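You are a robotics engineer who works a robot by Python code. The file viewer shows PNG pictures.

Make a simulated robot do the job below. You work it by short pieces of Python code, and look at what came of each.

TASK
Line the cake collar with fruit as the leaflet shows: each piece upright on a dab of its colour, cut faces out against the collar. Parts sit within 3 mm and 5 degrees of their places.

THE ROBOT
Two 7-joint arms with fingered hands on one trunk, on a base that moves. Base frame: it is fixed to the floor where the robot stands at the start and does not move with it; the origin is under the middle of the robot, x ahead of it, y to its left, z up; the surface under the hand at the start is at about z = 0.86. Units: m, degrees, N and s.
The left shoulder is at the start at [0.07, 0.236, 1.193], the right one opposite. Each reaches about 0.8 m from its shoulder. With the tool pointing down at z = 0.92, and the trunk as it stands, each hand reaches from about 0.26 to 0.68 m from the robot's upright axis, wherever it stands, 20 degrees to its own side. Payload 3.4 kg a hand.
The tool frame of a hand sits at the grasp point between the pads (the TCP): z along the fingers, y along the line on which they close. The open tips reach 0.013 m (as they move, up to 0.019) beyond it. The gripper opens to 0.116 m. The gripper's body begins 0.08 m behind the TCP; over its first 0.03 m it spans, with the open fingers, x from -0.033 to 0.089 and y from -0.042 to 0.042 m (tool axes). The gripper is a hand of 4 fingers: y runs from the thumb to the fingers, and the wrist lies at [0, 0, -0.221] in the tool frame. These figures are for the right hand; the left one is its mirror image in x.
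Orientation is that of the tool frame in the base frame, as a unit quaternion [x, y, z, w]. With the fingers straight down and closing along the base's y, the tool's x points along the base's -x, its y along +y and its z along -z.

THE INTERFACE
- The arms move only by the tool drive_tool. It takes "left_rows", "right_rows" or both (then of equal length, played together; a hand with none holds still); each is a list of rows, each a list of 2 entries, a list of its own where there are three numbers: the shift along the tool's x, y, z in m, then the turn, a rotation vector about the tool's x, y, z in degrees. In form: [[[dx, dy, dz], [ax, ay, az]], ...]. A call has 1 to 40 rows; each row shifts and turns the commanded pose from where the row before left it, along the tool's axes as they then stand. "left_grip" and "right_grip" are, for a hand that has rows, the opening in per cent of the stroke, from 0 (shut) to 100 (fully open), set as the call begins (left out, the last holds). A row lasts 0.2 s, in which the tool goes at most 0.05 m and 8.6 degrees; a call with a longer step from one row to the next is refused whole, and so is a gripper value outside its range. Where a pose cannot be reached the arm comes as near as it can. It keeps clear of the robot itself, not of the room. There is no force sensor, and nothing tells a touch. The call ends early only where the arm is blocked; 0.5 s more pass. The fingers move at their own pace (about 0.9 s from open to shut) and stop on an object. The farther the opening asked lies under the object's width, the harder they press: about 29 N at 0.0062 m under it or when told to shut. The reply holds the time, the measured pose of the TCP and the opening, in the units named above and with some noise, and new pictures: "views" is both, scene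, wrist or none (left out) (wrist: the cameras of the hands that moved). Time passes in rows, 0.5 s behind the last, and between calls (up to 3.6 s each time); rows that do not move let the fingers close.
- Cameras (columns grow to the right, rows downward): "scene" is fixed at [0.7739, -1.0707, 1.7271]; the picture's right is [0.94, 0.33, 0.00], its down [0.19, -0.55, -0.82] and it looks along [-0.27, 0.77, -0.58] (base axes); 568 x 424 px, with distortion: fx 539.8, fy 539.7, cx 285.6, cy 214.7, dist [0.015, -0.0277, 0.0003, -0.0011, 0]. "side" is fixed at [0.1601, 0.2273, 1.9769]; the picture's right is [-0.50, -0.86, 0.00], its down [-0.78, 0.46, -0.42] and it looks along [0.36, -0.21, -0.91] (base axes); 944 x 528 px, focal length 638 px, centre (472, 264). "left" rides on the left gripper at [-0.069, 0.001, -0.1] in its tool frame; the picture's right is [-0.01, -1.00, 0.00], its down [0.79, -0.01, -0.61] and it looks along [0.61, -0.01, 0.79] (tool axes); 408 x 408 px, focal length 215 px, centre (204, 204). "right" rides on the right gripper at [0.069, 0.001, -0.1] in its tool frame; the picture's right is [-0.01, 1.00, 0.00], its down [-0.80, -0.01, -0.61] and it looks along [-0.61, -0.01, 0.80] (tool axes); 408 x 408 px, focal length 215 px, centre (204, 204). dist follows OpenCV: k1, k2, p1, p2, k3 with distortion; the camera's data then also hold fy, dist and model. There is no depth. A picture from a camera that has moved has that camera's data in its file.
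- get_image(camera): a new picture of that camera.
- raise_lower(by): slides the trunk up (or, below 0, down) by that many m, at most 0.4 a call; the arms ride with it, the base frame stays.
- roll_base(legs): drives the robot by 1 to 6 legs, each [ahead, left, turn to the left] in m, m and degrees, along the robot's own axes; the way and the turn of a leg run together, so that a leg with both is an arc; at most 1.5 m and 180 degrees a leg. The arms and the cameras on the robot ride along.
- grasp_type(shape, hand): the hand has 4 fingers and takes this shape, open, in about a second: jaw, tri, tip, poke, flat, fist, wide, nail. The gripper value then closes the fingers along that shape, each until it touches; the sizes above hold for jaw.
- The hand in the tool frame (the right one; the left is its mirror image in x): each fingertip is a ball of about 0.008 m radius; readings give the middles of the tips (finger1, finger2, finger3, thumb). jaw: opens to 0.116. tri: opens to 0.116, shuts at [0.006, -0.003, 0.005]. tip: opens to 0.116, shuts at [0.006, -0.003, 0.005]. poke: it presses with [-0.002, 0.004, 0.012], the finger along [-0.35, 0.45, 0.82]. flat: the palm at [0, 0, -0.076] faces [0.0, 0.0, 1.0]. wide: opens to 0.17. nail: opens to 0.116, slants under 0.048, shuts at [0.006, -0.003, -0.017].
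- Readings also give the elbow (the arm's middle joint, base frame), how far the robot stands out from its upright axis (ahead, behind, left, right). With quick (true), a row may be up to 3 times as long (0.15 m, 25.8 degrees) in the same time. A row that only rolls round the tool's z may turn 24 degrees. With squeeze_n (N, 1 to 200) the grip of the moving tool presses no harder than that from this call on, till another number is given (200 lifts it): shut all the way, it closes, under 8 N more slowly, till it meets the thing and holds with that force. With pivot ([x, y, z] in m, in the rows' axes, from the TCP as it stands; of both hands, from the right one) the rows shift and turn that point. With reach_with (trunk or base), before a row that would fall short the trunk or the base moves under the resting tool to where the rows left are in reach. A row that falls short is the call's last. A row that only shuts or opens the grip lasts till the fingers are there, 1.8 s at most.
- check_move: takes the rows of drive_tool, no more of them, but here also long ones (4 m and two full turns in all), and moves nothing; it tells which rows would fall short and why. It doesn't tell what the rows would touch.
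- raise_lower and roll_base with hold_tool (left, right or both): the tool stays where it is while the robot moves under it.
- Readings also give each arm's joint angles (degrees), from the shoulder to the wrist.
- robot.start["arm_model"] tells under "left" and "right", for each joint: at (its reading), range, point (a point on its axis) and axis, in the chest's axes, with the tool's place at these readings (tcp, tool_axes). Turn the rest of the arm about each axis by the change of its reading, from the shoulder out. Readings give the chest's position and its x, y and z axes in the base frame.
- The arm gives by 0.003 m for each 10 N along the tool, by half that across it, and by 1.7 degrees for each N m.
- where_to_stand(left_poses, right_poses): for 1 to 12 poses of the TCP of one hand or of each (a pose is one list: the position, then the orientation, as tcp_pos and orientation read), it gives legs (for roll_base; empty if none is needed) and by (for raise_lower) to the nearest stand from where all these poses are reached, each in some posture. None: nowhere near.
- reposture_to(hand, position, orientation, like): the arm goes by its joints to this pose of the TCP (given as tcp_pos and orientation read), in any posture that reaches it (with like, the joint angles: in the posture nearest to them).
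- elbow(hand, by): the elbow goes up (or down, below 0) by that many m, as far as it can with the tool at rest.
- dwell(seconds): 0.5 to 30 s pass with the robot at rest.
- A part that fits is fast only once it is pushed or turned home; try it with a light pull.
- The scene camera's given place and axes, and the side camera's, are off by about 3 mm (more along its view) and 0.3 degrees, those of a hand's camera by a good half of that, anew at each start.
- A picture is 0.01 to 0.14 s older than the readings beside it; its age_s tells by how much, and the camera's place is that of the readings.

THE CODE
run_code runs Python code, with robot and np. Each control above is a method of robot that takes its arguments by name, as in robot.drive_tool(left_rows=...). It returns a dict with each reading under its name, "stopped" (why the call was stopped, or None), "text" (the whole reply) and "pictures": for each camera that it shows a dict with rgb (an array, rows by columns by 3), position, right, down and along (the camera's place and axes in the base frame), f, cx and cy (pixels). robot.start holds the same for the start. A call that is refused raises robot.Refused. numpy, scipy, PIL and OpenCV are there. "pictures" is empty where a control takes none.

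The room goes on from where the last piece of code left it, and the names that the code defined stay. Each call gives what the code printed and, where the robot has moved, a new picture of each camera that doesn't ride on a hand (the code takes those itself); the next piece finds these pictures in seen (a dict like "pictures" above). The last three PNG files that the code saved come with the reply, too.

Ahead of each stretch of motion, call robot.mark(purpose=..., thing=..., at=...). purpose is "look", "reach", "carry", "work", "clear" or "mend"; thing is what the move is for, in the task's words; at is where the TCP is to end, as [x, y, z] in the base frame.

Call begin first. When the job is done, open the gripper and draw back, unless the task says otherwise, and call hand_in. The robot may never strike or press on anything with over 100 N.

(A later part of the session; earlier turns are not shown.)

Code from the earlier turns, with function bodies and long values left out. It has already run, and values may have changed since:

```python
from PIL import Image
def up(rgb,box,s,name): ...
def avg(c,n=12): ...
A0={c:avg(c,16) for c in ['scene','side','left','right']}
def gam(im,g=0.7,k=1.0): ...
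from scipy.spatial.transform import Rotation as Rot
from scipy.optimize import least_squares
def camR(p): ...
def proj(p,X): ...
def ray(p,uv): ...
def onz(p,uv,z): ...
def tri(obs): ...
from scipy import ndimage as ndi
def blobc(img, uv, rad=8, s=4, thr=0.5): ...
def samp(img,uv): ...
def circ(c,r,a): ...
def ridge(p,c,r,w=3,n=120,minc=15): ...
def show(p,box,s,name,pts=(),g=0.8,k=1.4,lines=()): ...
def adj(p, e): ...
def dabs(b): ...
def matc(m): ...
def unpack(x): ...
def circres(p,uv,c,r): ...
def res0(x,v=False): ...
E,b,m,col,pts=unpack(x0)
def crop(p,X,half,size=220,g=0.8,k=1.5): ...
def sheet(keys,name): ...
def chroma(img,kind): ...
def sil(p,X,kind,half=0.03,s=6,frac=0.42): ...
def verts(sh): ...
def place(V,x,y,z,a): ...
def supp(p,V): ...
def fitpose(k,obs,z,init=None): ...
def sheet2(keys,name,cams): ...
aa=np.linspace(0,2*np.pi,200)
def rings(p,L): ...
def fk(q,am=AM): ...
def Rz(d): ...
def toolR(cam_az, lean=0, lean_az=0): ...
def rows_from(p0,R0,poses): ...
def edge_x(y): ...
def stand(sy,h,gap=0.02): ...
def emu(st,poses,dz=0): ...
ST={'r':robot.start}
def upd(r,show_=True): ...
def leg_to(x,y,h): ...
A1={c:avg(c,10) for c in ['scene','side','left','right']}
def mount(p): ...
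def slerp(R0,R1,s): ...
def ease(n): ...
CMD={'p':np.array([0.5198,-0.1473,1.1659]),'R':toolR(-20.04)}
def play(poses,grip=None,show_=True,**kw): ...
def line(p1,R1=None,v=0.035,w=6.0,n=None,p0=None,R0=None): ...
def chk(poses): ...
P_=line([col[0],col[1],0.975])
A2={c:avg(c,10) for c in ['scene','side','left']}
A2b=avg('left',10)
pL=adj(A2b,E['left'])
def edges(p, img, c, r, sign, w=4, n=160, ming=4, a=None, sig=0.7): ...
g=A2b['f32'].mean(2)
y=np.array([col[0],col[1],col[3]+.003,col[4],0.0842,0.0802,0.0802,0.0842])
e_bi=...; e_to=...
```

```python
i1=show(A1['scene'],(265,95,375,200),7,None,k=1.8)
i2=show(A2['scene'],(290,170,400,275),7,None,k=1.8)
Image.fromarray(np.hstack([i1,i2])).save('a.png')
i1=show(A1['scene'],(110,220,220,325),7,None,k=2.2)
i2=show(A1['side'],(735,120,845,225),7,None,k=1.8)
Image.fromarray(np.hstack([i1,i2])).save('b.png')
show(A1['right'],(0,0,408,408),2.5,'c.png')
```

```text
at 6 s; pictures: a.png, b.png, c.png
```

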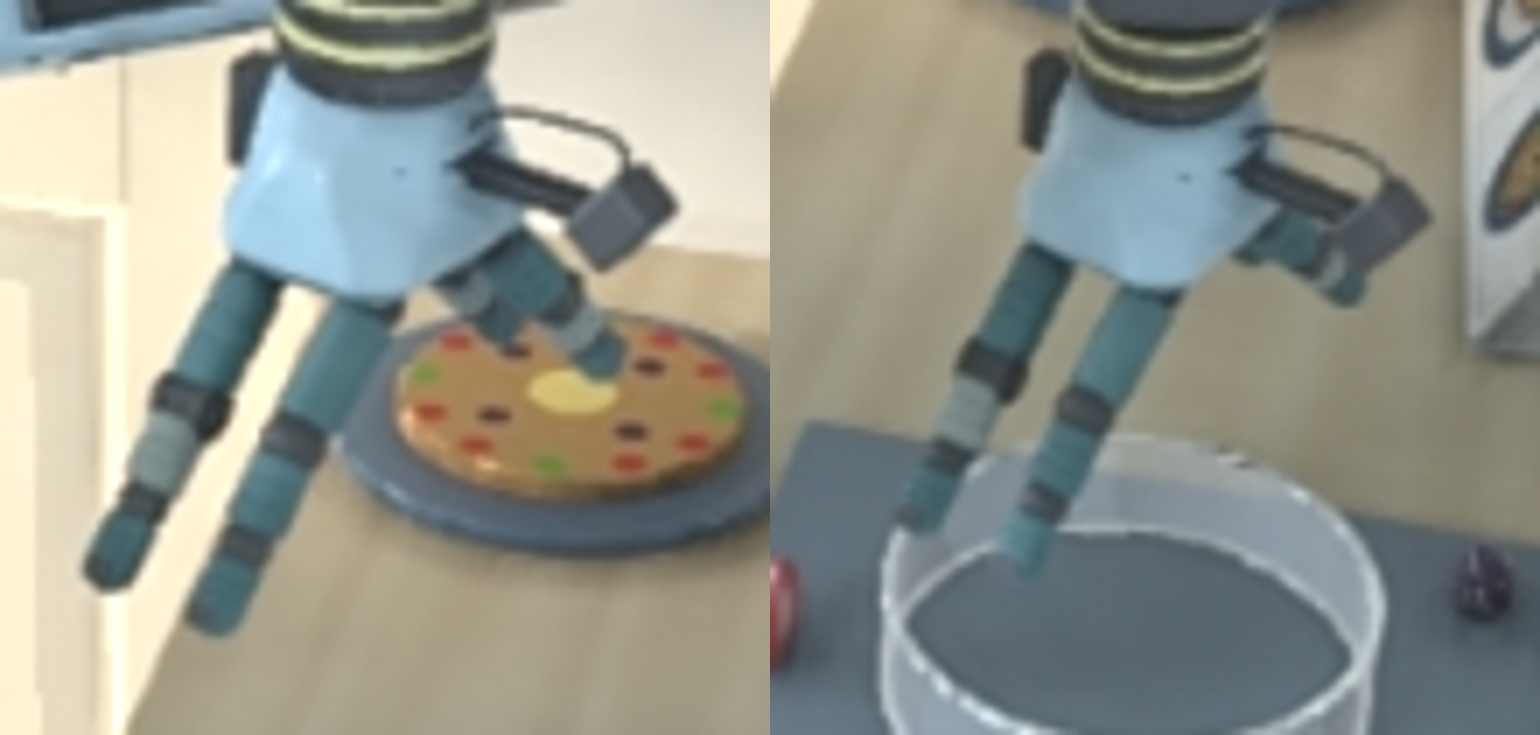

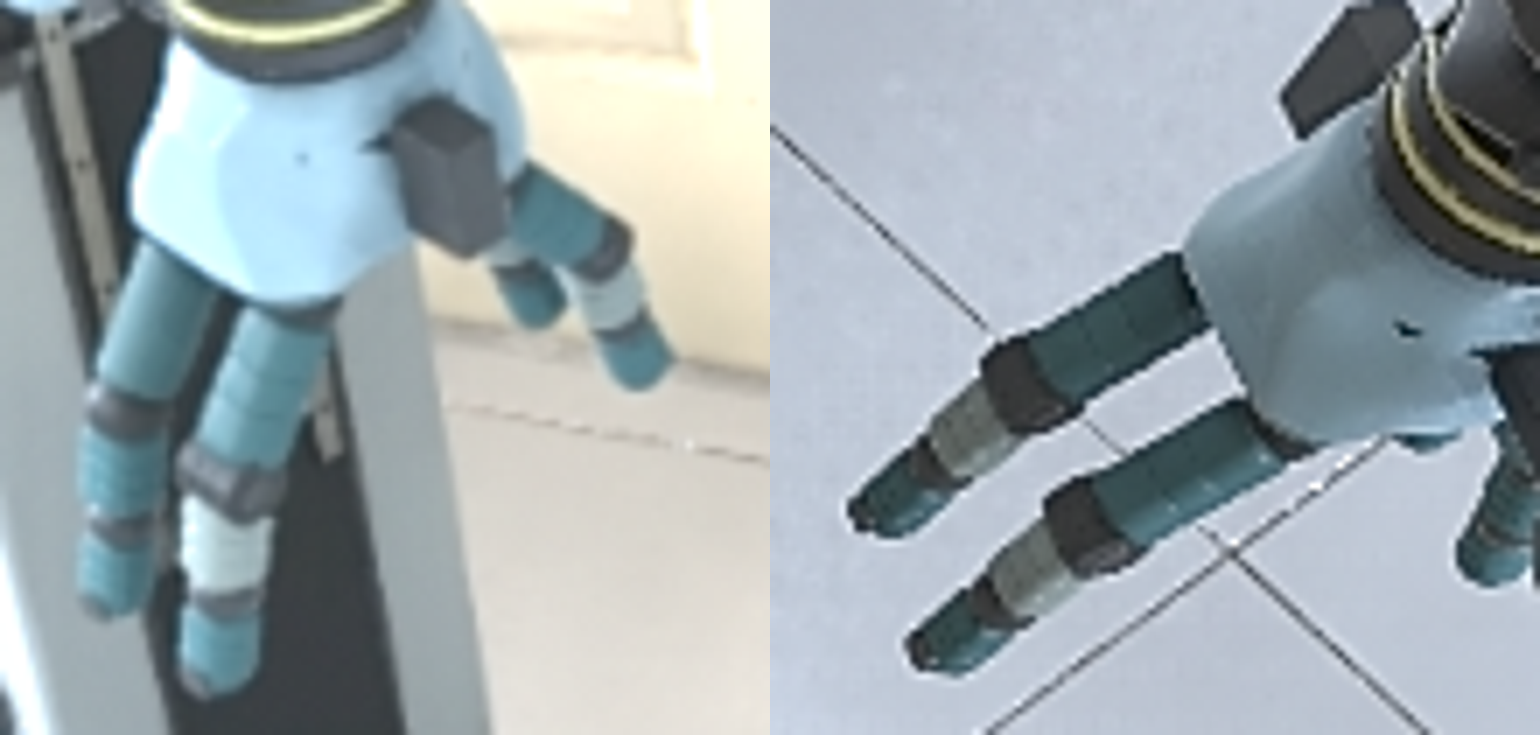

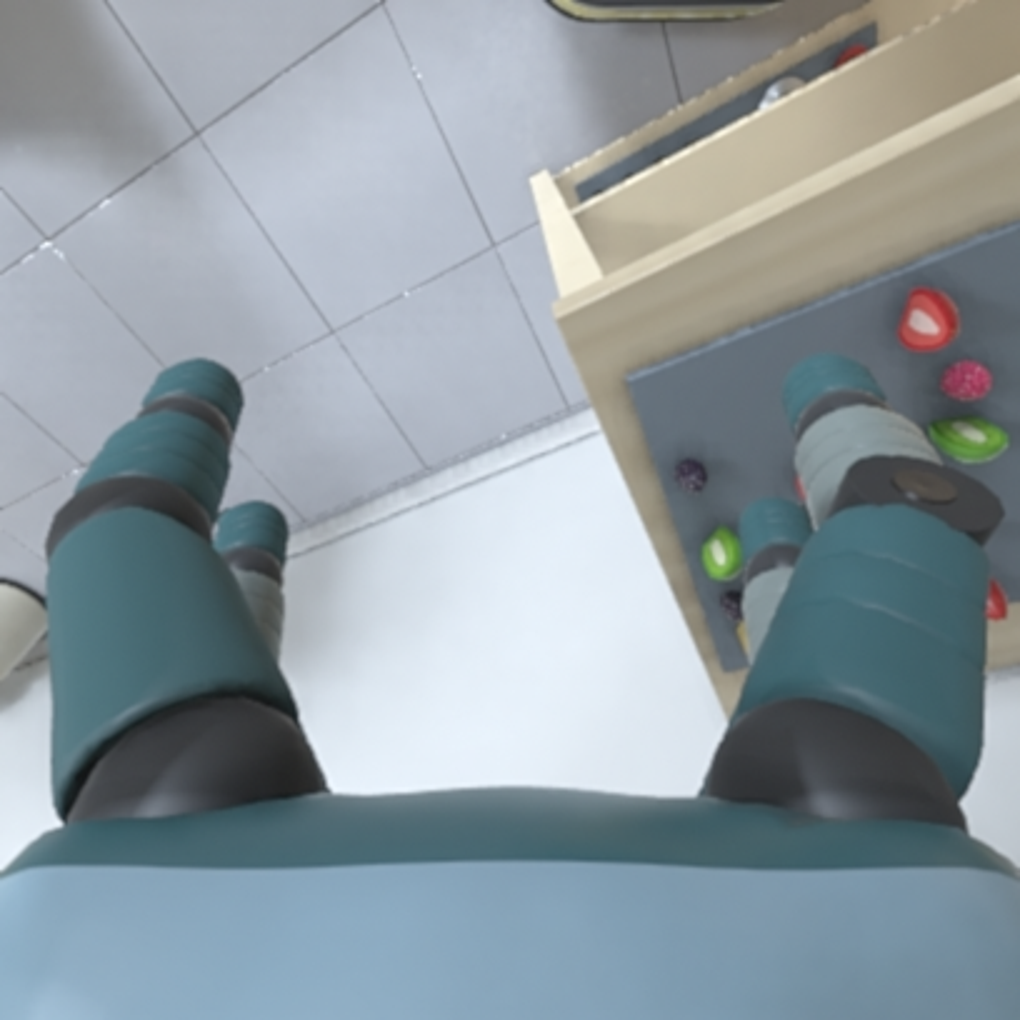

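```python
robot.mark(purpose='reach',thing='cake collar',at=[0.575,-0.101,0.901])
r=play(line([0.575,-0.101,0.901],n=7),grip=66);print(r['left_fingertips'])
A3={c:avg(c,6) for c in ['left']}
print(mount(A3['left']))
show(A3['left'],(0,0,408,408),3,'a.png')
```

```text
t 7.5 stop None p [ 0.5751 -0.1015  0.9021] camaz -20.04 z [-0.0016  0.0023 -1.    ] w 0.1128 q [81.7, 55.1, -92.6, 107.9, -97.5, 82.5, -36.6] base [0.0745, -0.1534, -19.9] chest [0.0779, -0.1536, 1.1948]
   err mm [ 0.1 -0.5  1.1] deg [0.13 0.09 0.  ]
[[-0.0185, 0.0627, 0.0053], [0.019, 0.0634, 0.005], [0.0194, -0.0632, 0.0051], [-0.0187, -0.0636, 0.0052]]
(array([-0.0666,  0.0014, -0.1011]), array([ 0.6066, -0.0087,  0.7949]), array([-0.011 , -1.    , -0.0026]))
at 8 s; pictures: scene, side, a.png
```

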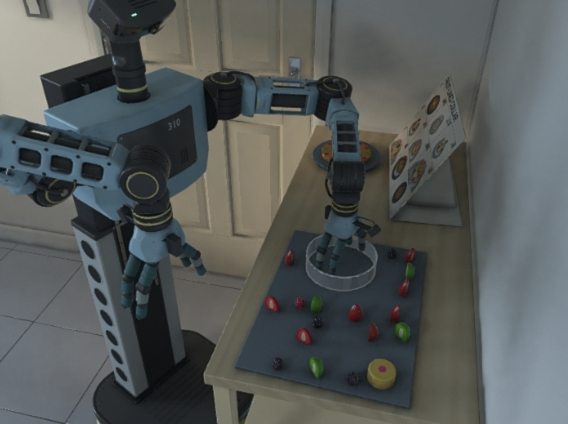

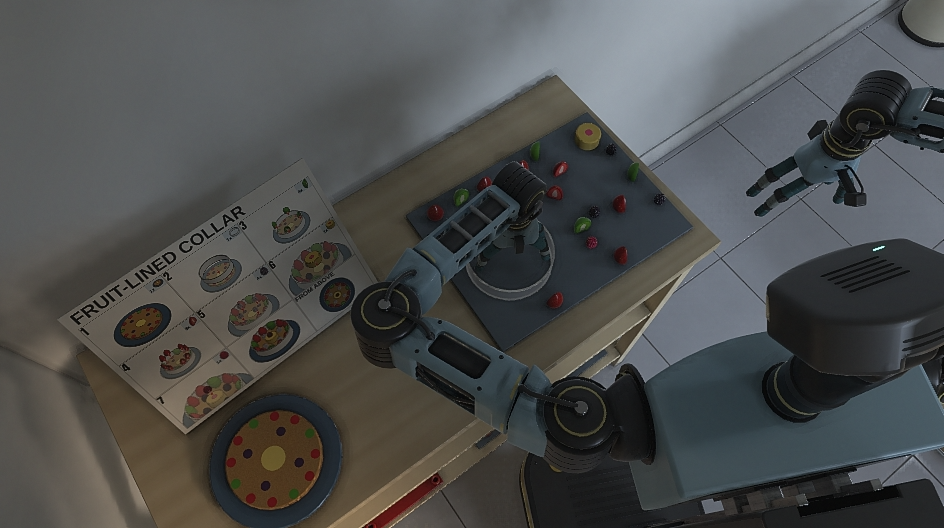

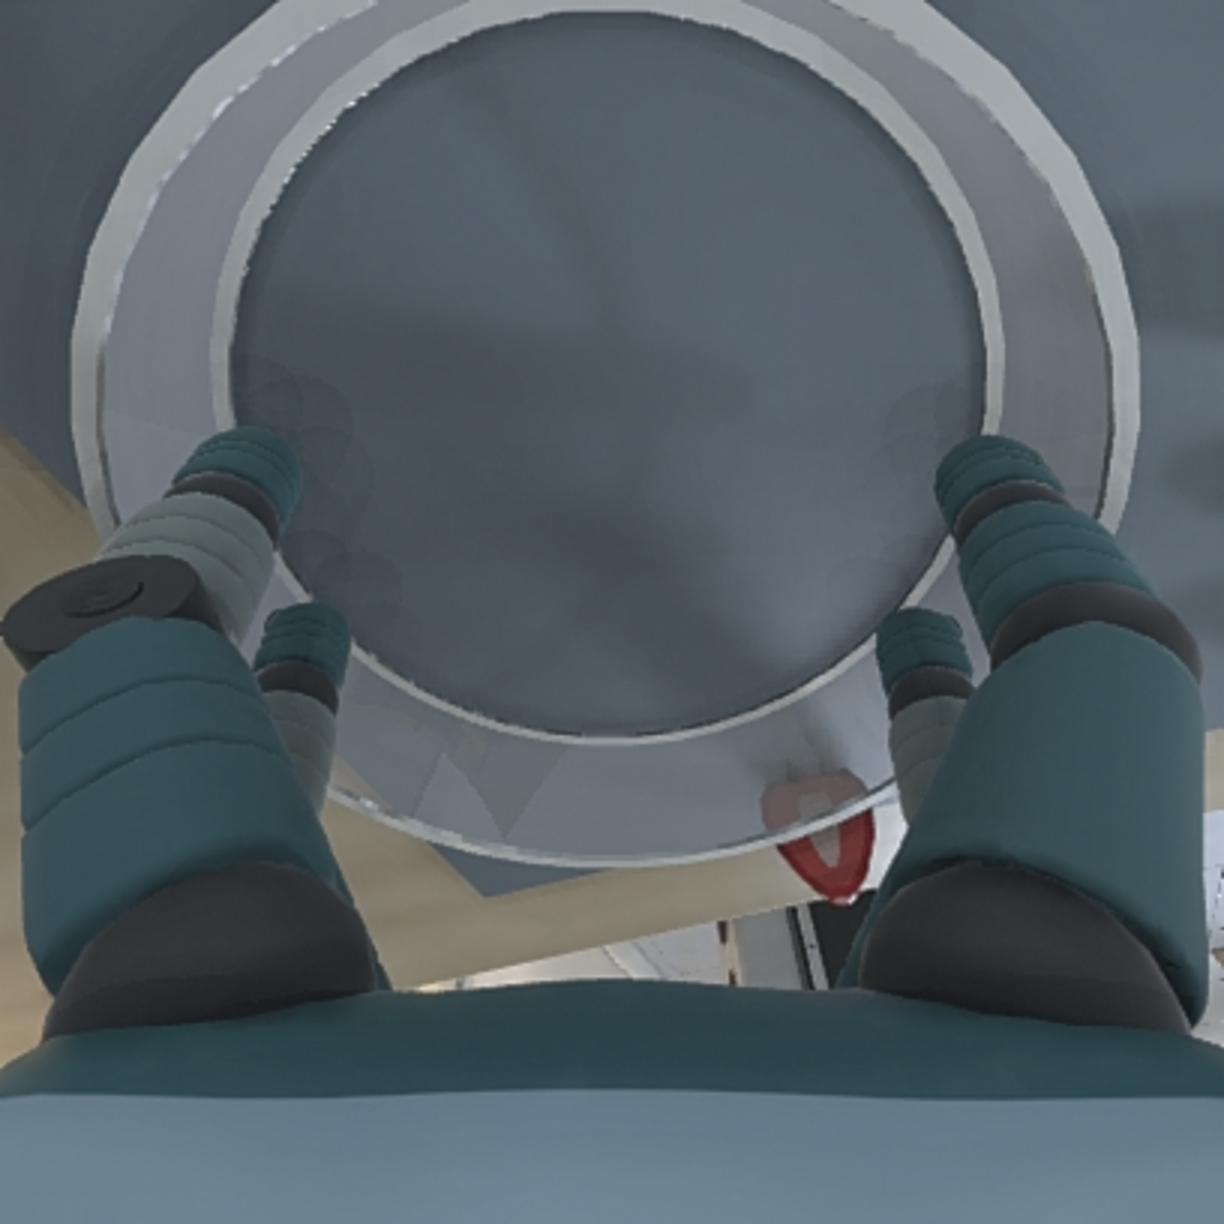

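```python
def hold(n=1): return [(CMD['p'],CMD['R'])]*n
r=play(hold(1),grip=76.5,squeeze_n=12);print(r['left_fingertips'])
A4={c:avg(c,6) for c in ['left']}
print(mount(A4['left']),A4['left']['position'],A3['left']['position'])
show(A4['left'],(0,0,408,408),3,'a.png')
```

```text
t 8.8 stop None p [ 0.5751 -0.1014  0.9023] camaz -20.04 z [-0.0036  0.0027 -1.    ] w 0.1289 q [81.7, 55.1, -92.6, 107.9, -97.5, 82.5, -36.6] base [0.0745, -0.1534, -19.9] chest [0.0779, -0.1536, 1.1948]
   err mm [ 0.1 -0.4  1.3] deg [0.15 0.21 0.  ]
[[-0.0188, 0.068, 0.0023], [0.0192, 0.0689, 0.0022], [0.019, -0.0693, 0.0019], [-0.0177, -0.0709, 0.0025]]
(array([-0.0665,  0.0014, -0.101 ]), array([ 0.6056, -0.008 ,  0.7957]), array([-0.0107, -0.9999, -0.0018])) [ 0.6384 -0.1231  1.003 ] [ 0.6383 -0.1232  1.003 ]
at 9 s; pictures: scene, side, a.png
```

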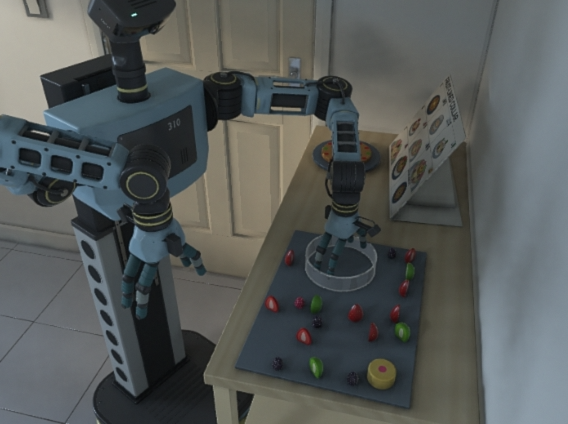

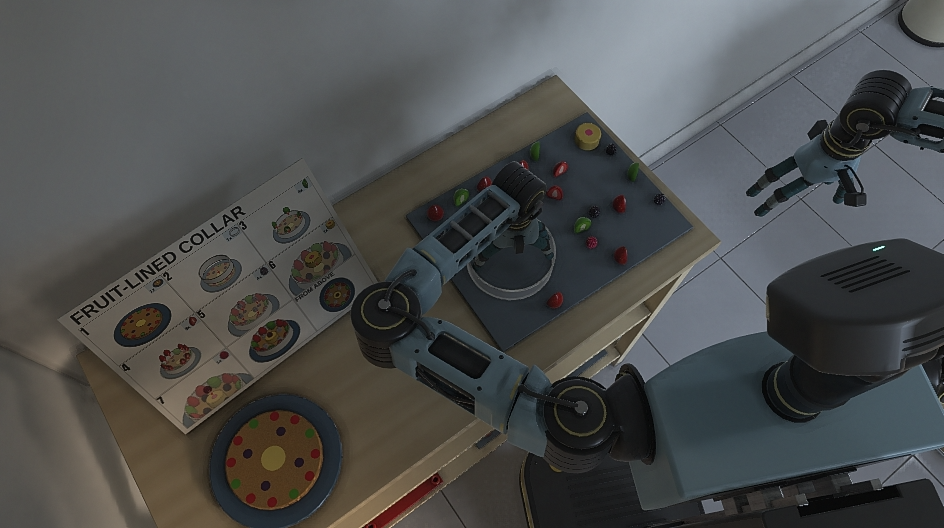

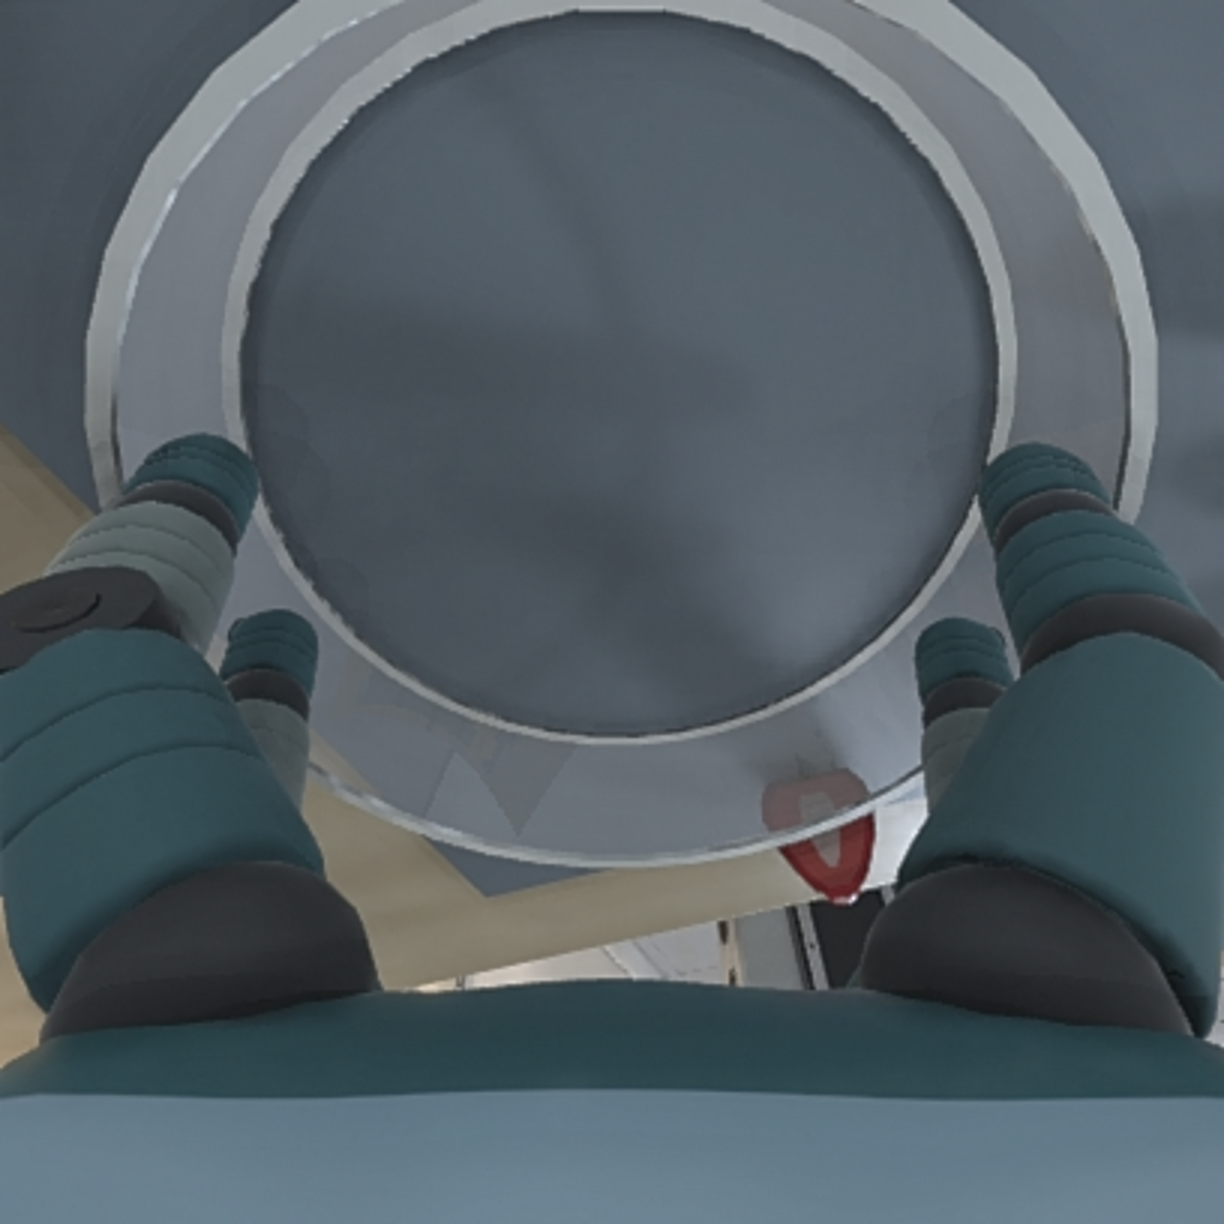

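```python
robot.mark(purpose='carry',thing='cake collar',at=[b[0],b[1],0.908])
p0=CMD['p'].copy()
r=play(hold(2)+[(p0+[0,0,z],CMD['R']) for z in (0.003,0.009,0.018,0.026)],grip=78.5);print(r['left_fingertips'])
A5={c:avg(c,6) for c in ['left','scene']}
show(A5['left'],(0,0,408,408),3,'a.png');show(A5['scene'],(280,190,410,310),7,'b.png')
```

```text
t 10.8 stop None p [ 0.5738 -0.1002  0.9276] camaz -20.04 z [-0.0016  0.0023 -1.    ] w 0.131 q [83.8, 55.8, -90.8, 109.1, -95.3, 85.5, -36.4] base [0.0745, -0.1534, -19.9] chest [0.078, -0.1536, 1.1948]
   err mm [-1.2  0.8  0.6] deg [0.13 0.09 0.  ]
[[-0.0188, 0.068, 0.0023], [0.0192, 0.0689, 0.0022], [0.0189, -0.0701, 0.0014], [-0.0186, -0.0713, 0.0016]]
at 11 s; pictures: scene, side, a.png, b.png
```

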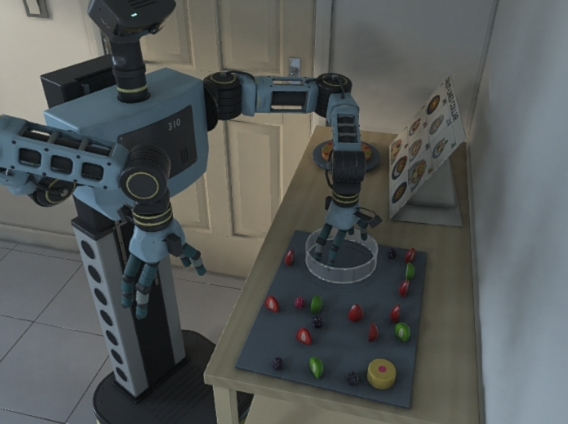

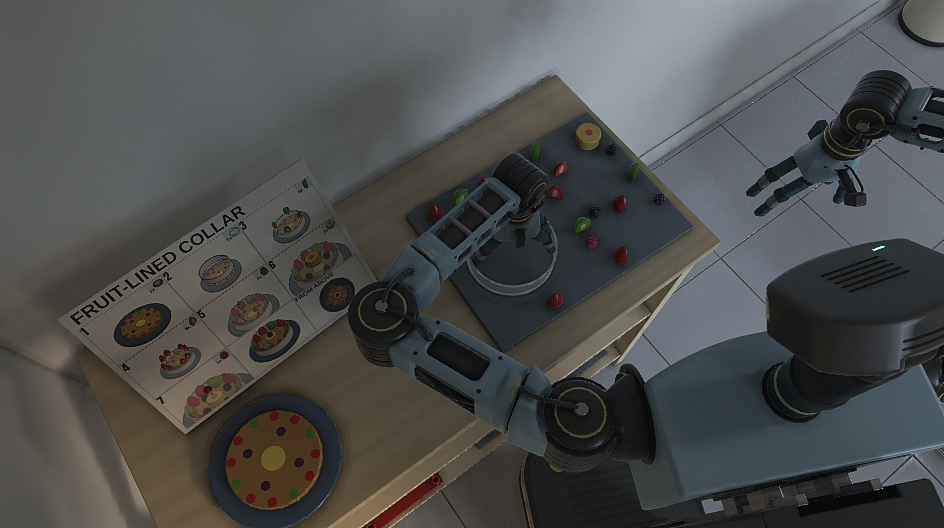

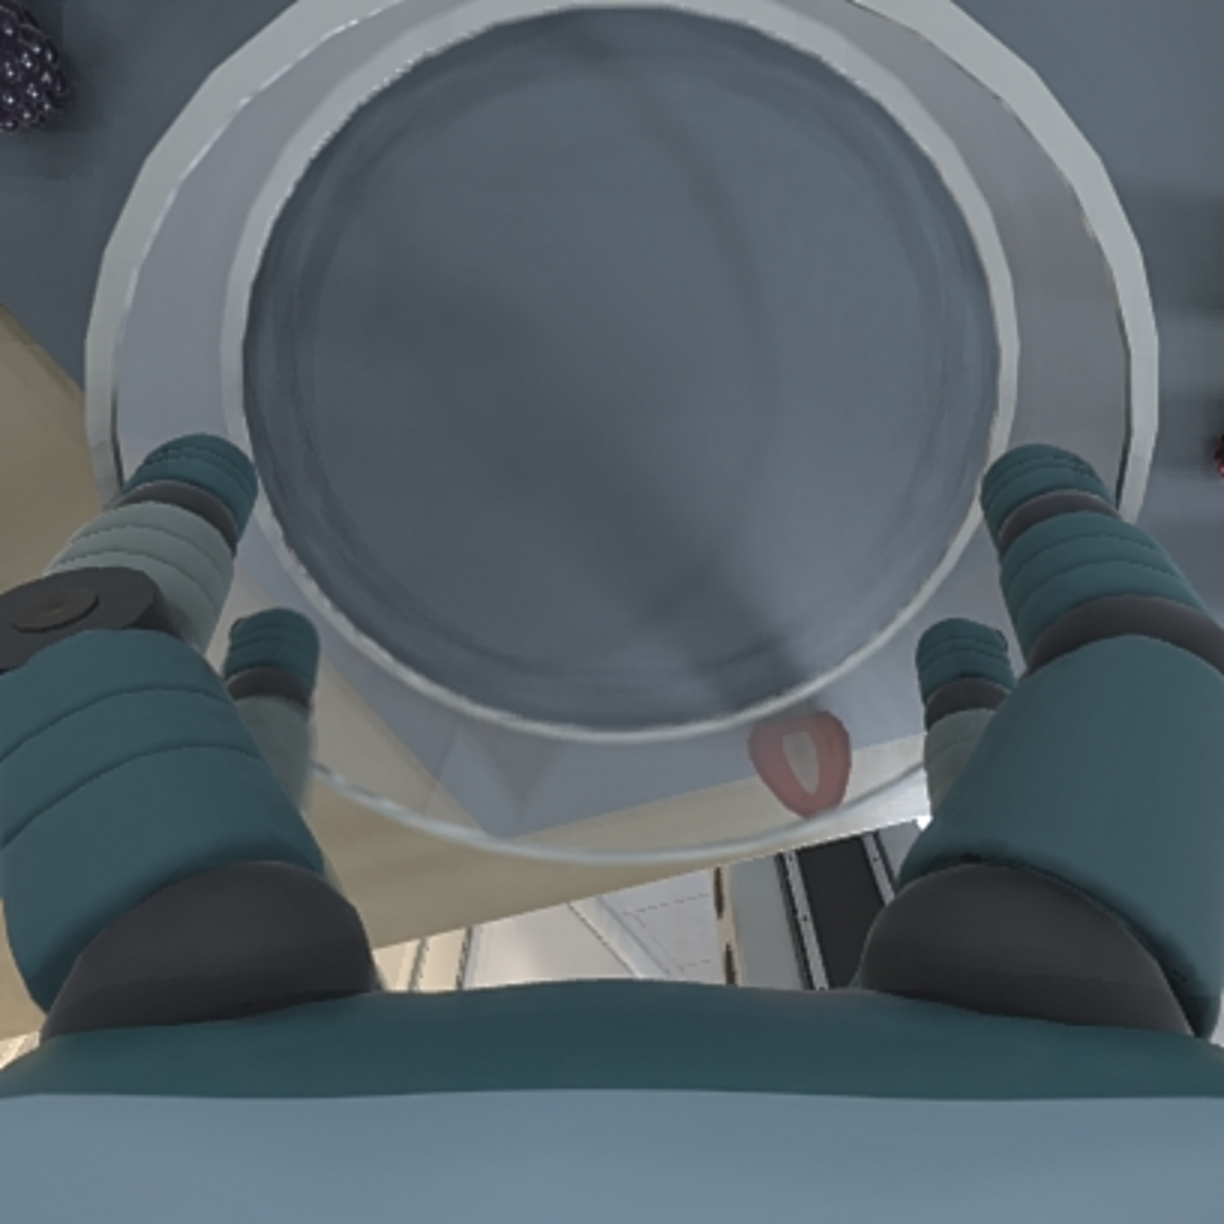

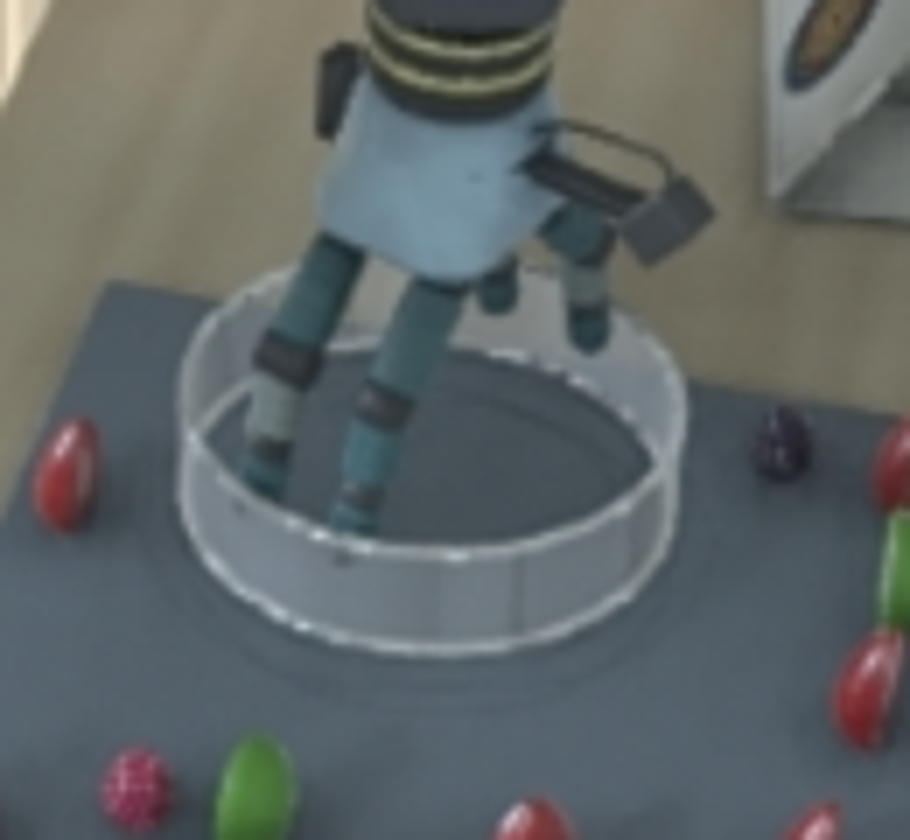

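```python
def circ3(c,R,r,a): return c+np.c_[r*np.cos(a),r*np.sin(a),0*a]@R.T
def edges3(p,img,c,R,r,sign,w=4,n=200,ming=4,sig=0.7,mask=None):
    g=ndi.gaussian_filter(img,sig);a=np.linspace(0,2*np.pi,n,endpoint=False)
    u=proj(p,circ3(c,R,r,a));t=proj(p,circ3(c,R,r,a+1e-3))-u;t/=np.linalg.norm(t,axis=1,keepdims=True);nn=np.c_[-t[:,1],t[:,0]]
    o=proj(p,circ3(c,R,r+1e-3,a))-u;nn*=np.sign((nn*o).sum(1))[:,None]
    s=np.linspace(-w,w,int(w*20)+1)
    pr=ndi.map_coordinates(g,[u[:,1,None]+nn[:,1,None]*s-.5,u[:,0,None]+nn[:,0,None]*s-.5],order=3,mode='nearest')
    d=sign*np.gradient(pr,s,axis=1);k=d.argmax(1)
    ok=(k>1)&(k<len(s)-2)&(d.max(1)>ming)&(u>3).all(1)&(u[:,0]<img.shape[1]-3)&(u[:,1]<img.shape[0]-3)
    if mask is not None: ok&=mask(u)
    return (u+nn*s[k][:,None])[ok]
def circres3(p,uv,c,R,r):
    d=ray(p,uv);n=R[:,2];X=p['position']+d*(((c-p['position'])@n)/(d@n))[:,None];Y=(X-c)@R;a=np.arctan2(Y[:,1],Y[:,0])
    u=proj(p,circ3(c,R,r,a));t=proj(p,circ3(c,R,r,a+1e-3))-u;t/=np.linalg.norm(t,axis=1,keepdims=True)
    return (uv-u)[:,0]*t[:,1]-(uv-u)[:,1]*t[:,0]
RI,RO,HC=0.0804,0.0838,0.0405
nofing=lambda u:~((u[:,1]>140)&((u[:,0]<118)|(u[:,0]>298)))
def fitcollar(p,x,ming=4,top=True):
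    g=(p['f32'] if 'f32' in p else p['rgb'].astype(np.float32)).mean(2)
    x=np.array(x,float)
    for w in (5,3,2):
        R=Rot.from_rotvec([x[3],x[4],0]).as_matrix()
        e1=edges3(p,g,x[:3],R,RI,1,w,mask=nofing,ming=ming);e2=edges3(p,g,x[:3]+R[:,2]*HC,R,RO,-1,w,mask=nofing,ming=ming)
        def f(x):
            R=Rot.from_rotvec([x[3],x[4],0]).as_matrix()
            return np.r_[circres3(p,e1,x[:3],R,RI),circres3(p,e2,x[:3]+R[:,2]*HC,R,RO)]
        s=least_squares(f,x,loss='soft_l1',f_scale=.3,x_scale=[.001]*3+[.01]*2);x=s.x
    return x,np.sqrt(np.mean(s.fun**2)),e1,e2
for nm,A,z in [('A2',A2b,.8715),('A3',A3['left'],.8715),('A4',A4['left'],.8715),('A5',A5['left'],.897)]:
    x,e,e1,e2=fitcollar(adj(A,E['left']),[.575,-.101,z,0,0]);print(nm,A['position'],x[:3],np.degrees(x[3:]),e,len(e1),len(e2))
for i in range(6):
    p=robot.get_image(camera='left')['pictures']['left']
    x,e,e1,e2=fitcollar(adj(p,E['left']),[.575,-.101,.897,0,0]);print(p['age_s'],p['position'],x[:3],np.degrees(x[3:]),e)
```

```text
A2 [ 0.6382 -0.1235  1.078 ] [ 0.5758 -0.1012  0.8718] [-0.2215  0.3573] 0.21479420049923098 200 169
A3 [ 0.6383 -0.1232  1.003 ] [ 0.5755 -0.1003  0.8715] [-0.1915  0.2719] 0.2611563283864478 152 99
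A4 [ 0.6384 -0.1231  1.003 ] [ 0.5749 -0.1022  0.8717] [-0.2203  0.1154] 0.24586685951573564 154 99
A5 [ 0.6386 -0.1235  1.0287] [ 0.5757 -0.1027  0.8967] [-0.7108 -0.3225] 0.5555166441870636 148 93
0.05 [ 0.6386 -0.1235  1.0287] [ 0.576  -0.1027  0.8967] [-0.7114 -0.8358] 0.5769371373009896
0.05 [ 0.6386 -0.1235  1.0287] [ 0.576  -0.1027  0.8967] [-0.7287 -0.8382] 0.5739655882702094
0.05 [ 0.6386 -0.1235  1.0287] [ 0.576  -0.1027  0.8967] [-0.7145 -0.831 ] 0.5740032742174626
0.05 [ 0.6386 -0.1235  1.0287] [ 0.576  -0.1027  0.8967] [-0.7231 -0.8385] 0.5734241671339421
0.05 [ 0.6386 -0.1235  1.0287] [ 0.576  -0.1027  0.8967] [-0.7159 -0.8373] 0.5745549479254053
0.05 [ 0.6386 -0.1235  1.0287] [ 0.576  -0.1027  0.8967] [-0.7153 -0.8337] 0.5770010880325078
at 11 s; pictures: none, as the robot has not moved
```

```python
def arc(p1,R1=None,h=0.975,vmax=0.042,wmax=8.0,yaw=None,via=None,n=None,dn=None,acc=0.016,a0=0.0,a1=1.0):
    """rise, travel, sink on one rounded path. yaw: signed total turn about world z (deg), else the shortest."""
    p0,R0=CMD['p'],CMD['R'];p1=np.array(p1,float);R1=R0 if R1 is None else R1
    pts=[p0,np.r_[p0[:2],max(h,p0[2])]]+([np.array(v,float) for v in via] if via else [])+[np.r_[p1[:2],max(h,p1[2])],p1]
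    q=[pts[0]]
    for v in pts[1:]:
        if np.linalg.norm(v-q[-1])>1e-4: q.append(v)
    d=[q[0]]
    for i in range(1,len(q)-1):
        a,m_,c=q[i-1],q[i],q[i+1];la,lc=np.linalg.norm(a-m_),np.linalg.norm(c-m_)
        ra=min(la*(0.55 if i==1 else 0.45),0.09);rc=min(lc*(0.55 if i==len(q)-2 else 0.45),0.09)
        A,C=m_+(a-m_)/la*ra,m_+(c-m_)/lc*rc
        d+=[(1-t)**2*A+2*t*(1-t)*m_+t*t*C for t in np.linspace(0,1,15)]
    d=np.array(d+[q[-1]]);S=np.r_[0,np.cumsum(np.linalg.norm(np.diff(d,axis=0),axis=1))];Ltot=S[-1]
    Hd=np.r_[0,np.cumsum(np.linalg.norm(np.diff(d[:,:2],axis=0),axis=1))];Hd=Hd/max(Hd[-1],1e-9)
    rel=Rot.from_matrix(R1@R0.T)
    qq=rel.as_quat();y0=np.degrees(2*np.arctan2(qq[2],qq[3]));y0=(y0+180)%360-180
    if yaw is not None: y0+=360*np.round((yaw-y0)/360)
    rest=Rot.from_matrix(Rz(-y0)@R1@R0.T).as_rotvec()
    for N in ([n] if n else range(3,200)):
        t=np.arange(N+1)/N;k=min(0.5,3.0/N)
        vel=np.minimum(1,np.minimum((t[:-1]+.5/N)/k,(1-t[:-1]-.5/N)/k));s=np.r_[0,np.cumsum(vel)];s/=s[-1]
        Pp=np.c_[[np.interp(s*Ltot,S,d[:,j]) for j in range(3)]].T
        u=np.clip((t-a0)/(a1-a0),0,1);kk=min(.5,1.5/N/(a1-a0));uu=np.linspace(0,1,201);vv=np.minimum(1,np.minimum(uu,1-uu)/kk);cu=np.cumsum(vv);cu=(cu-cu[0])/(cu[-1]-cu[0]);u=np.interp(u,uu,cu)
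        Rs=[Rz(y0*x)@Rot.from_rotvec(rest*x).as_matrix()@R0 for x in u]
        st=np.linalg.norm(np.diff(Pp,axis=0),axis=1).max();an=max(np.degrees(Rot.from_matrix(Rs[i].T@Rs[i+1]).magnitude()) for i in range(N))
        if st<=vmax and an<=wmax: break
    out=list(zip(Pp[1:],Rs[1:]));out[-1]=(p1,R1)
    return out
P_=arc([b[0]-0.0005,b[1]+0.0015,0.936],h=0.975,vmax=0.038);print(len(P_),chk(P_))
r=play(P_);print(r['left_fingertips'],r['left_elbow'])
A6={c:avg(c,4) for c in ['left','scene','side']}
show(A6['left'],(0,0,408,408),3,'a.png');show(A6['scene'],(290,90,410,190),8,'b.png')
```

```text
19 every row is in reach
t 15.3 stop None p [0.4543 0.4342 0.9357] camaz -20.04 z [-0.002   0.0003 -1.    ] w 0.1333 q [88.8, 125.6, -95.4, 88.3, -89.1, 83.7, -127.3] base [0.0745, -0.1534, -19.9] chest [0.076, -0.1521, 1.192]
   err mm [-1.7  1.3 -0.3] deg [0.02 0.11 0.  ]
[[-0.0188, 0.0742, -0.0008], [0.0194, 0.0745, 0.0001], [0.0192, -0.0753, 0.0], [-0.0178, -0.0732, -0.0005]] [0.1732, 0.315, 1.1917]
at 15 s; pictures: scene, side, a.png, b.png
```

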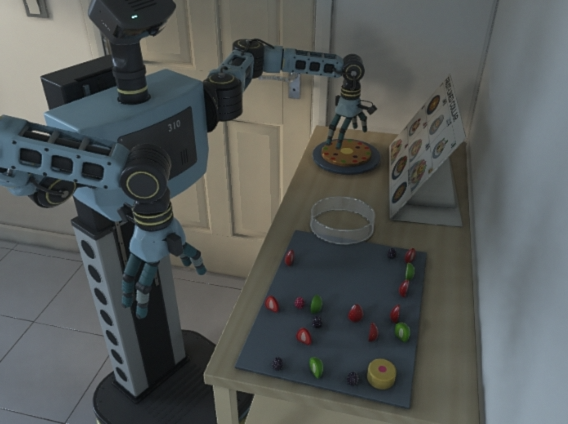

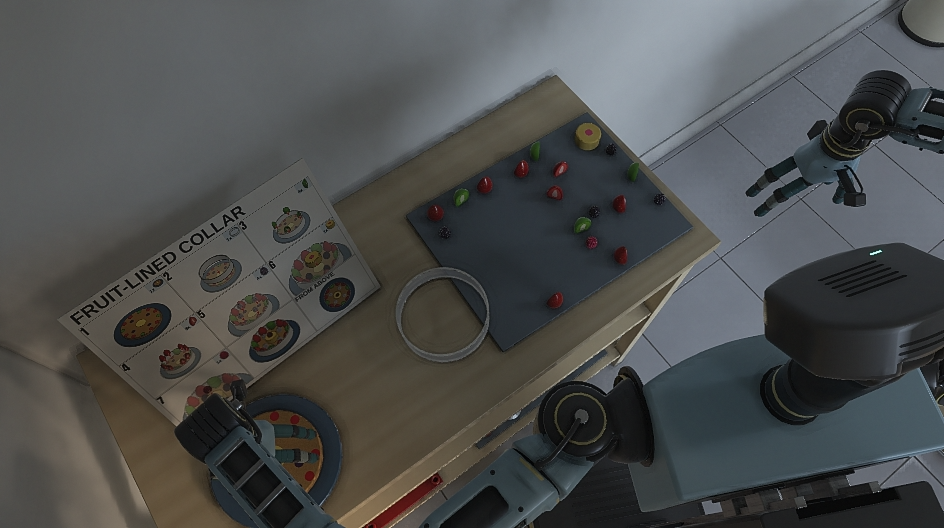

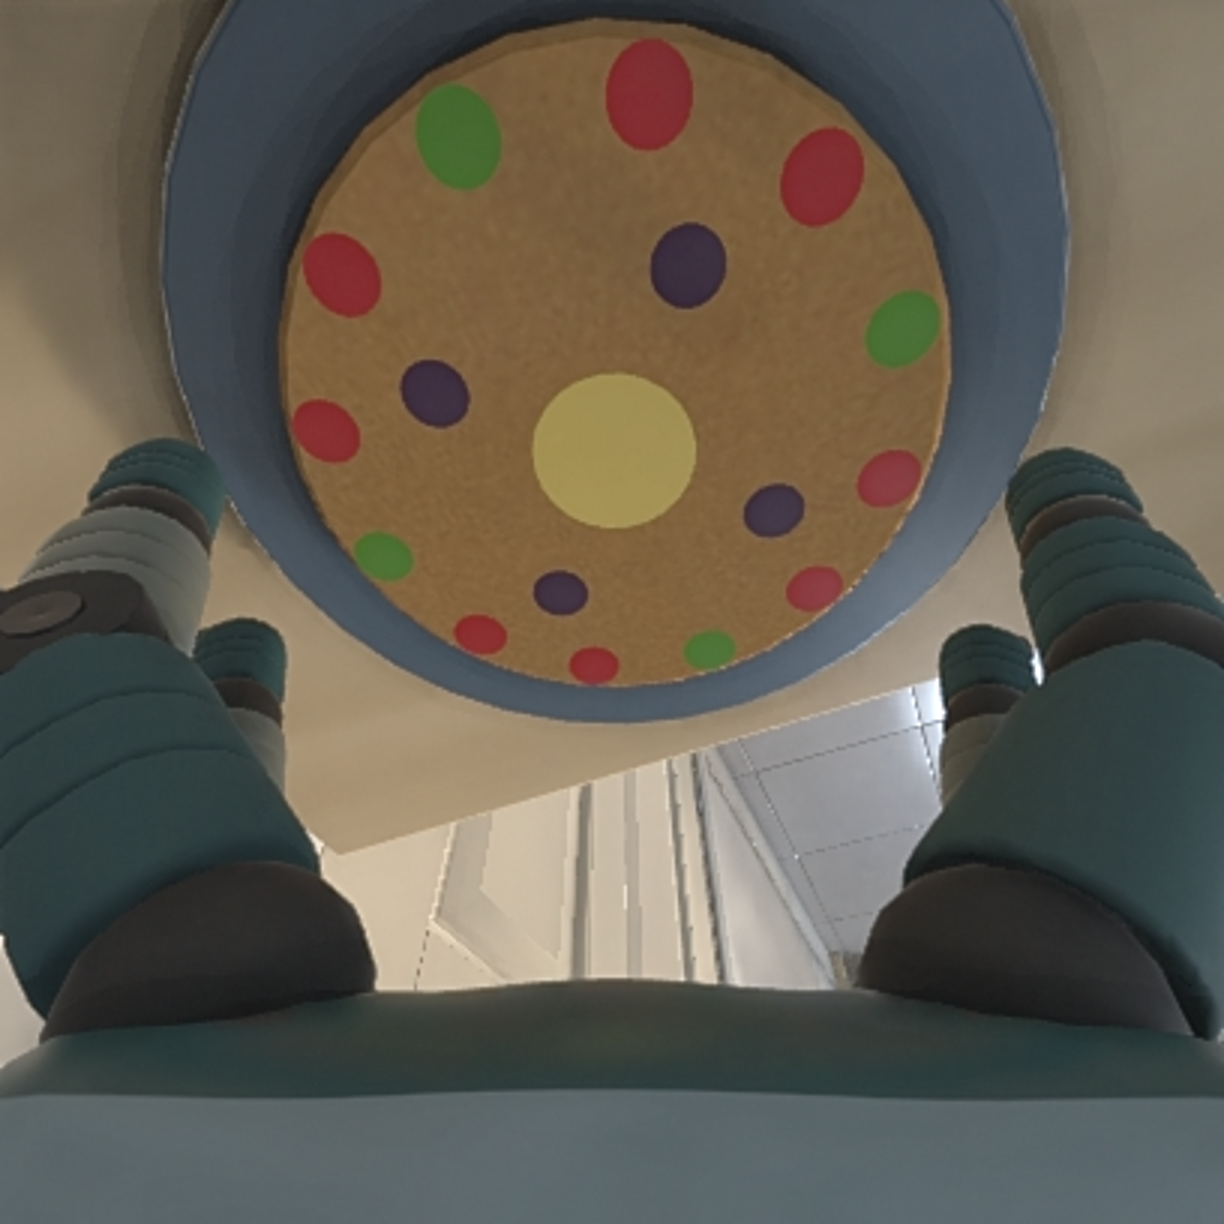

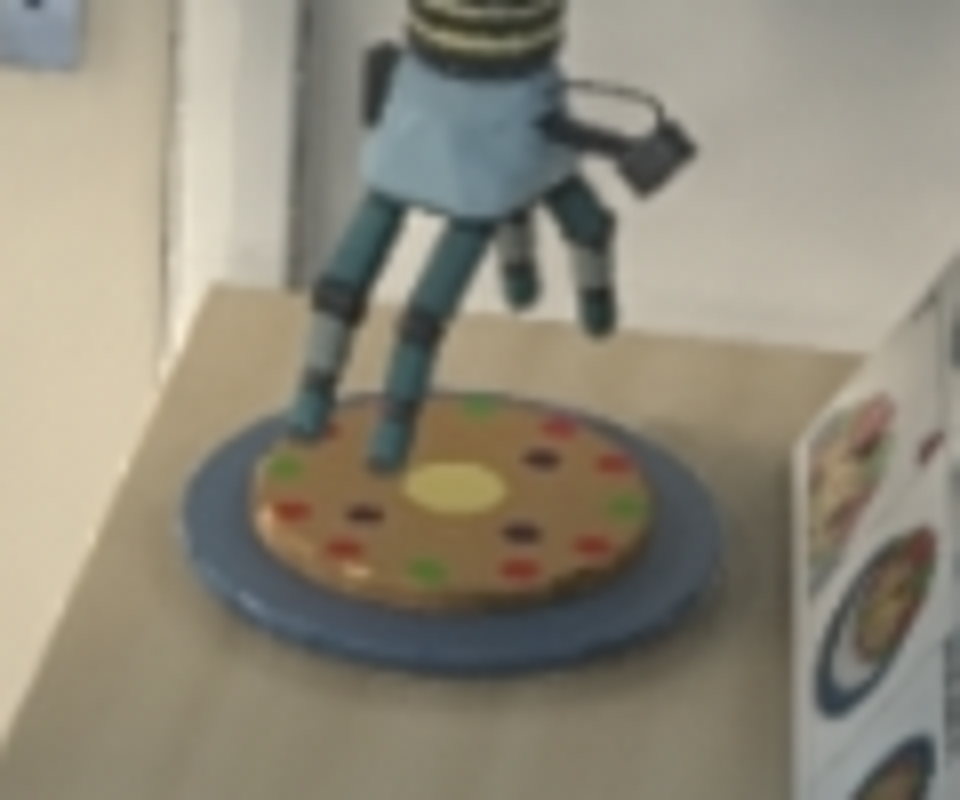

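```python
def ridge3(p,c,R,r,w=3,n=120,minc=10):
    g=ndi.gaussian_filter(p['f32'].mean(2),0.6);a=np.linspace(0,2*np.pi,n,endpoint=False)
    u=proj(p,circ3(c,R,r,a));t=proj(p,circ3(c,R,r,a+1e-3))-u;t/=np.linalg.norm(t,axis=1,keepdims=True);nn=np.c_[-t[:,1],t[:,0]]
    s=np.linspace(-w,w,int(w*20)+1)
    pr=ndi.map_coordinates(g,[u[:,1,None]+nn[:,1,None]*s-.5,u[:,0,None]+nn[:,0,None]*s-.5],order=3,mode='nearest')
    k=pr.argmax(1); ok=(k>2)&(k<len(s)-3)&(pr.max(1)-np.maximum(pr[:,0],pr[:,-1])>minc)
    return (u+nn*s[k][:,None])[ok]
def fitcollar_fixed(cams,x,ws=(4,3,2.5,2)):
    x=np.array(x,float)
    for w in ws:
        R=Rot.from_rotvec([x[3],x[4],0]).as_matrix()
        ob=[(p,h,ridge3(p,x[:3]+R[:,2]*h,R,0.082,w)) for p in cams for h in (0.0008,HC-.0007)]
        def f(x):
            R=Rot.from_rotvec([x[3],x[4],0]).as_matrix()
            return np.concatenate([circres3(p,uv,x[:3]+R[:,2]*h,R,0.082) for p,h,uv in ob if len(uv)])
        s=least_squares(f,x,loss='soft_l1',f_scale=.2,x_scale=[.001]*3+[.01]*2);x=s.x
    return x,np.sqrt(np.mean(s.fun**2)),[len(o[2]) for o in ob]
def collines(p,x):
    R=Rot.from_rotvec([x[3],x[4],0]).as_matrix()
    return [proj(p,circ3(x[:3]+R[:,2]*h,R,0.082,aa)) for h in (0.0008,HC-.0007)]
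B6={c:adj(avg(c,8),E[c]) for c in ['scene','side']}
X,e=tri([(B6['scene'],(342.5,220)),(B6['side'],(443,315))]);print(X)
xc,e,n_=fitcollar_fixed(list(B6.values()),[X[0],X[1],X[2]-.02,0,0]);print(xc[:3],np.degrees(xc[3:]),e,n_)
i1=show(B6['scene'],(290,175,400,265),7,None,lines=collines(B6['scene'],xc));i2=show(B6['side'],(385,260,500,370),630/110,None,lines=collines(B6['side'],xc))
Image.fromarray(np.hstack([i1,i2[:630]])).save('a.png')
d=np.abs(B6['scene']['f32']-A0['scene']['f32']).max(2)[230:424,220:450]
Image.fromarray(np.clip(d*5,0,255).astype(np.uint8)).resize((920,776)).save('b.png')
# dabs in the close view
def finddabs(p,bb,keys=None,mask=None):
    D=dabs(bb);o={}
    for k,X in D.items():
        if keys and k not in keys: continue
        u=proj(p,X)[0];rad=(0.020 if k=='c' else 0.0075)
        ring=proj(p,circ(X,rad,aa))
        if ring.min()<3 or ring[:,0].max()>p['rgb'].shape[1]-3 or ring[:,1].max()>p['rgb'].shape[0]-3: continue
        o[k]=blobc(p['f32'],u,int(np.abs(ring-u).max()*1.5)+2)[0]
    return o
p6=adj(A6['left'],E['left']);o6=finddabs(p6,b)
for k in o6: print(k,((onz(p6,o6[k],b[2])[0]-dabs(b)[k])*1000).round(2)[:2],end='; ')
```

```text
[0.5351 0.0664 0.8853]
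[0.5352 0.0642 0.8675] [-3.2801 -0.4125] 0.24953497133783378 [22, 33, 78, 79]
c [1.75 0.53]; o0 [0.78 0.88]; o1 [0.88 0.92]; o2 [0.86 0.96]; o3 [0.77 0.96]; o4 [0.71 0.98]; o5 [0.63 0.97]; o6 [0.5  1.06]; o7 [0.39 0.97]; o8 [0.24 0.89]; o9 [0.42 0.83]; o10 [0.19 0.46]; o11 [0.37 0.77]; b0 [0.76 0.98]; b1 [0.62 0.92]; b2 [0.43 0.93]; b3 [0.52 0.81];
at 15 s; pictures: a.png, b.png
```

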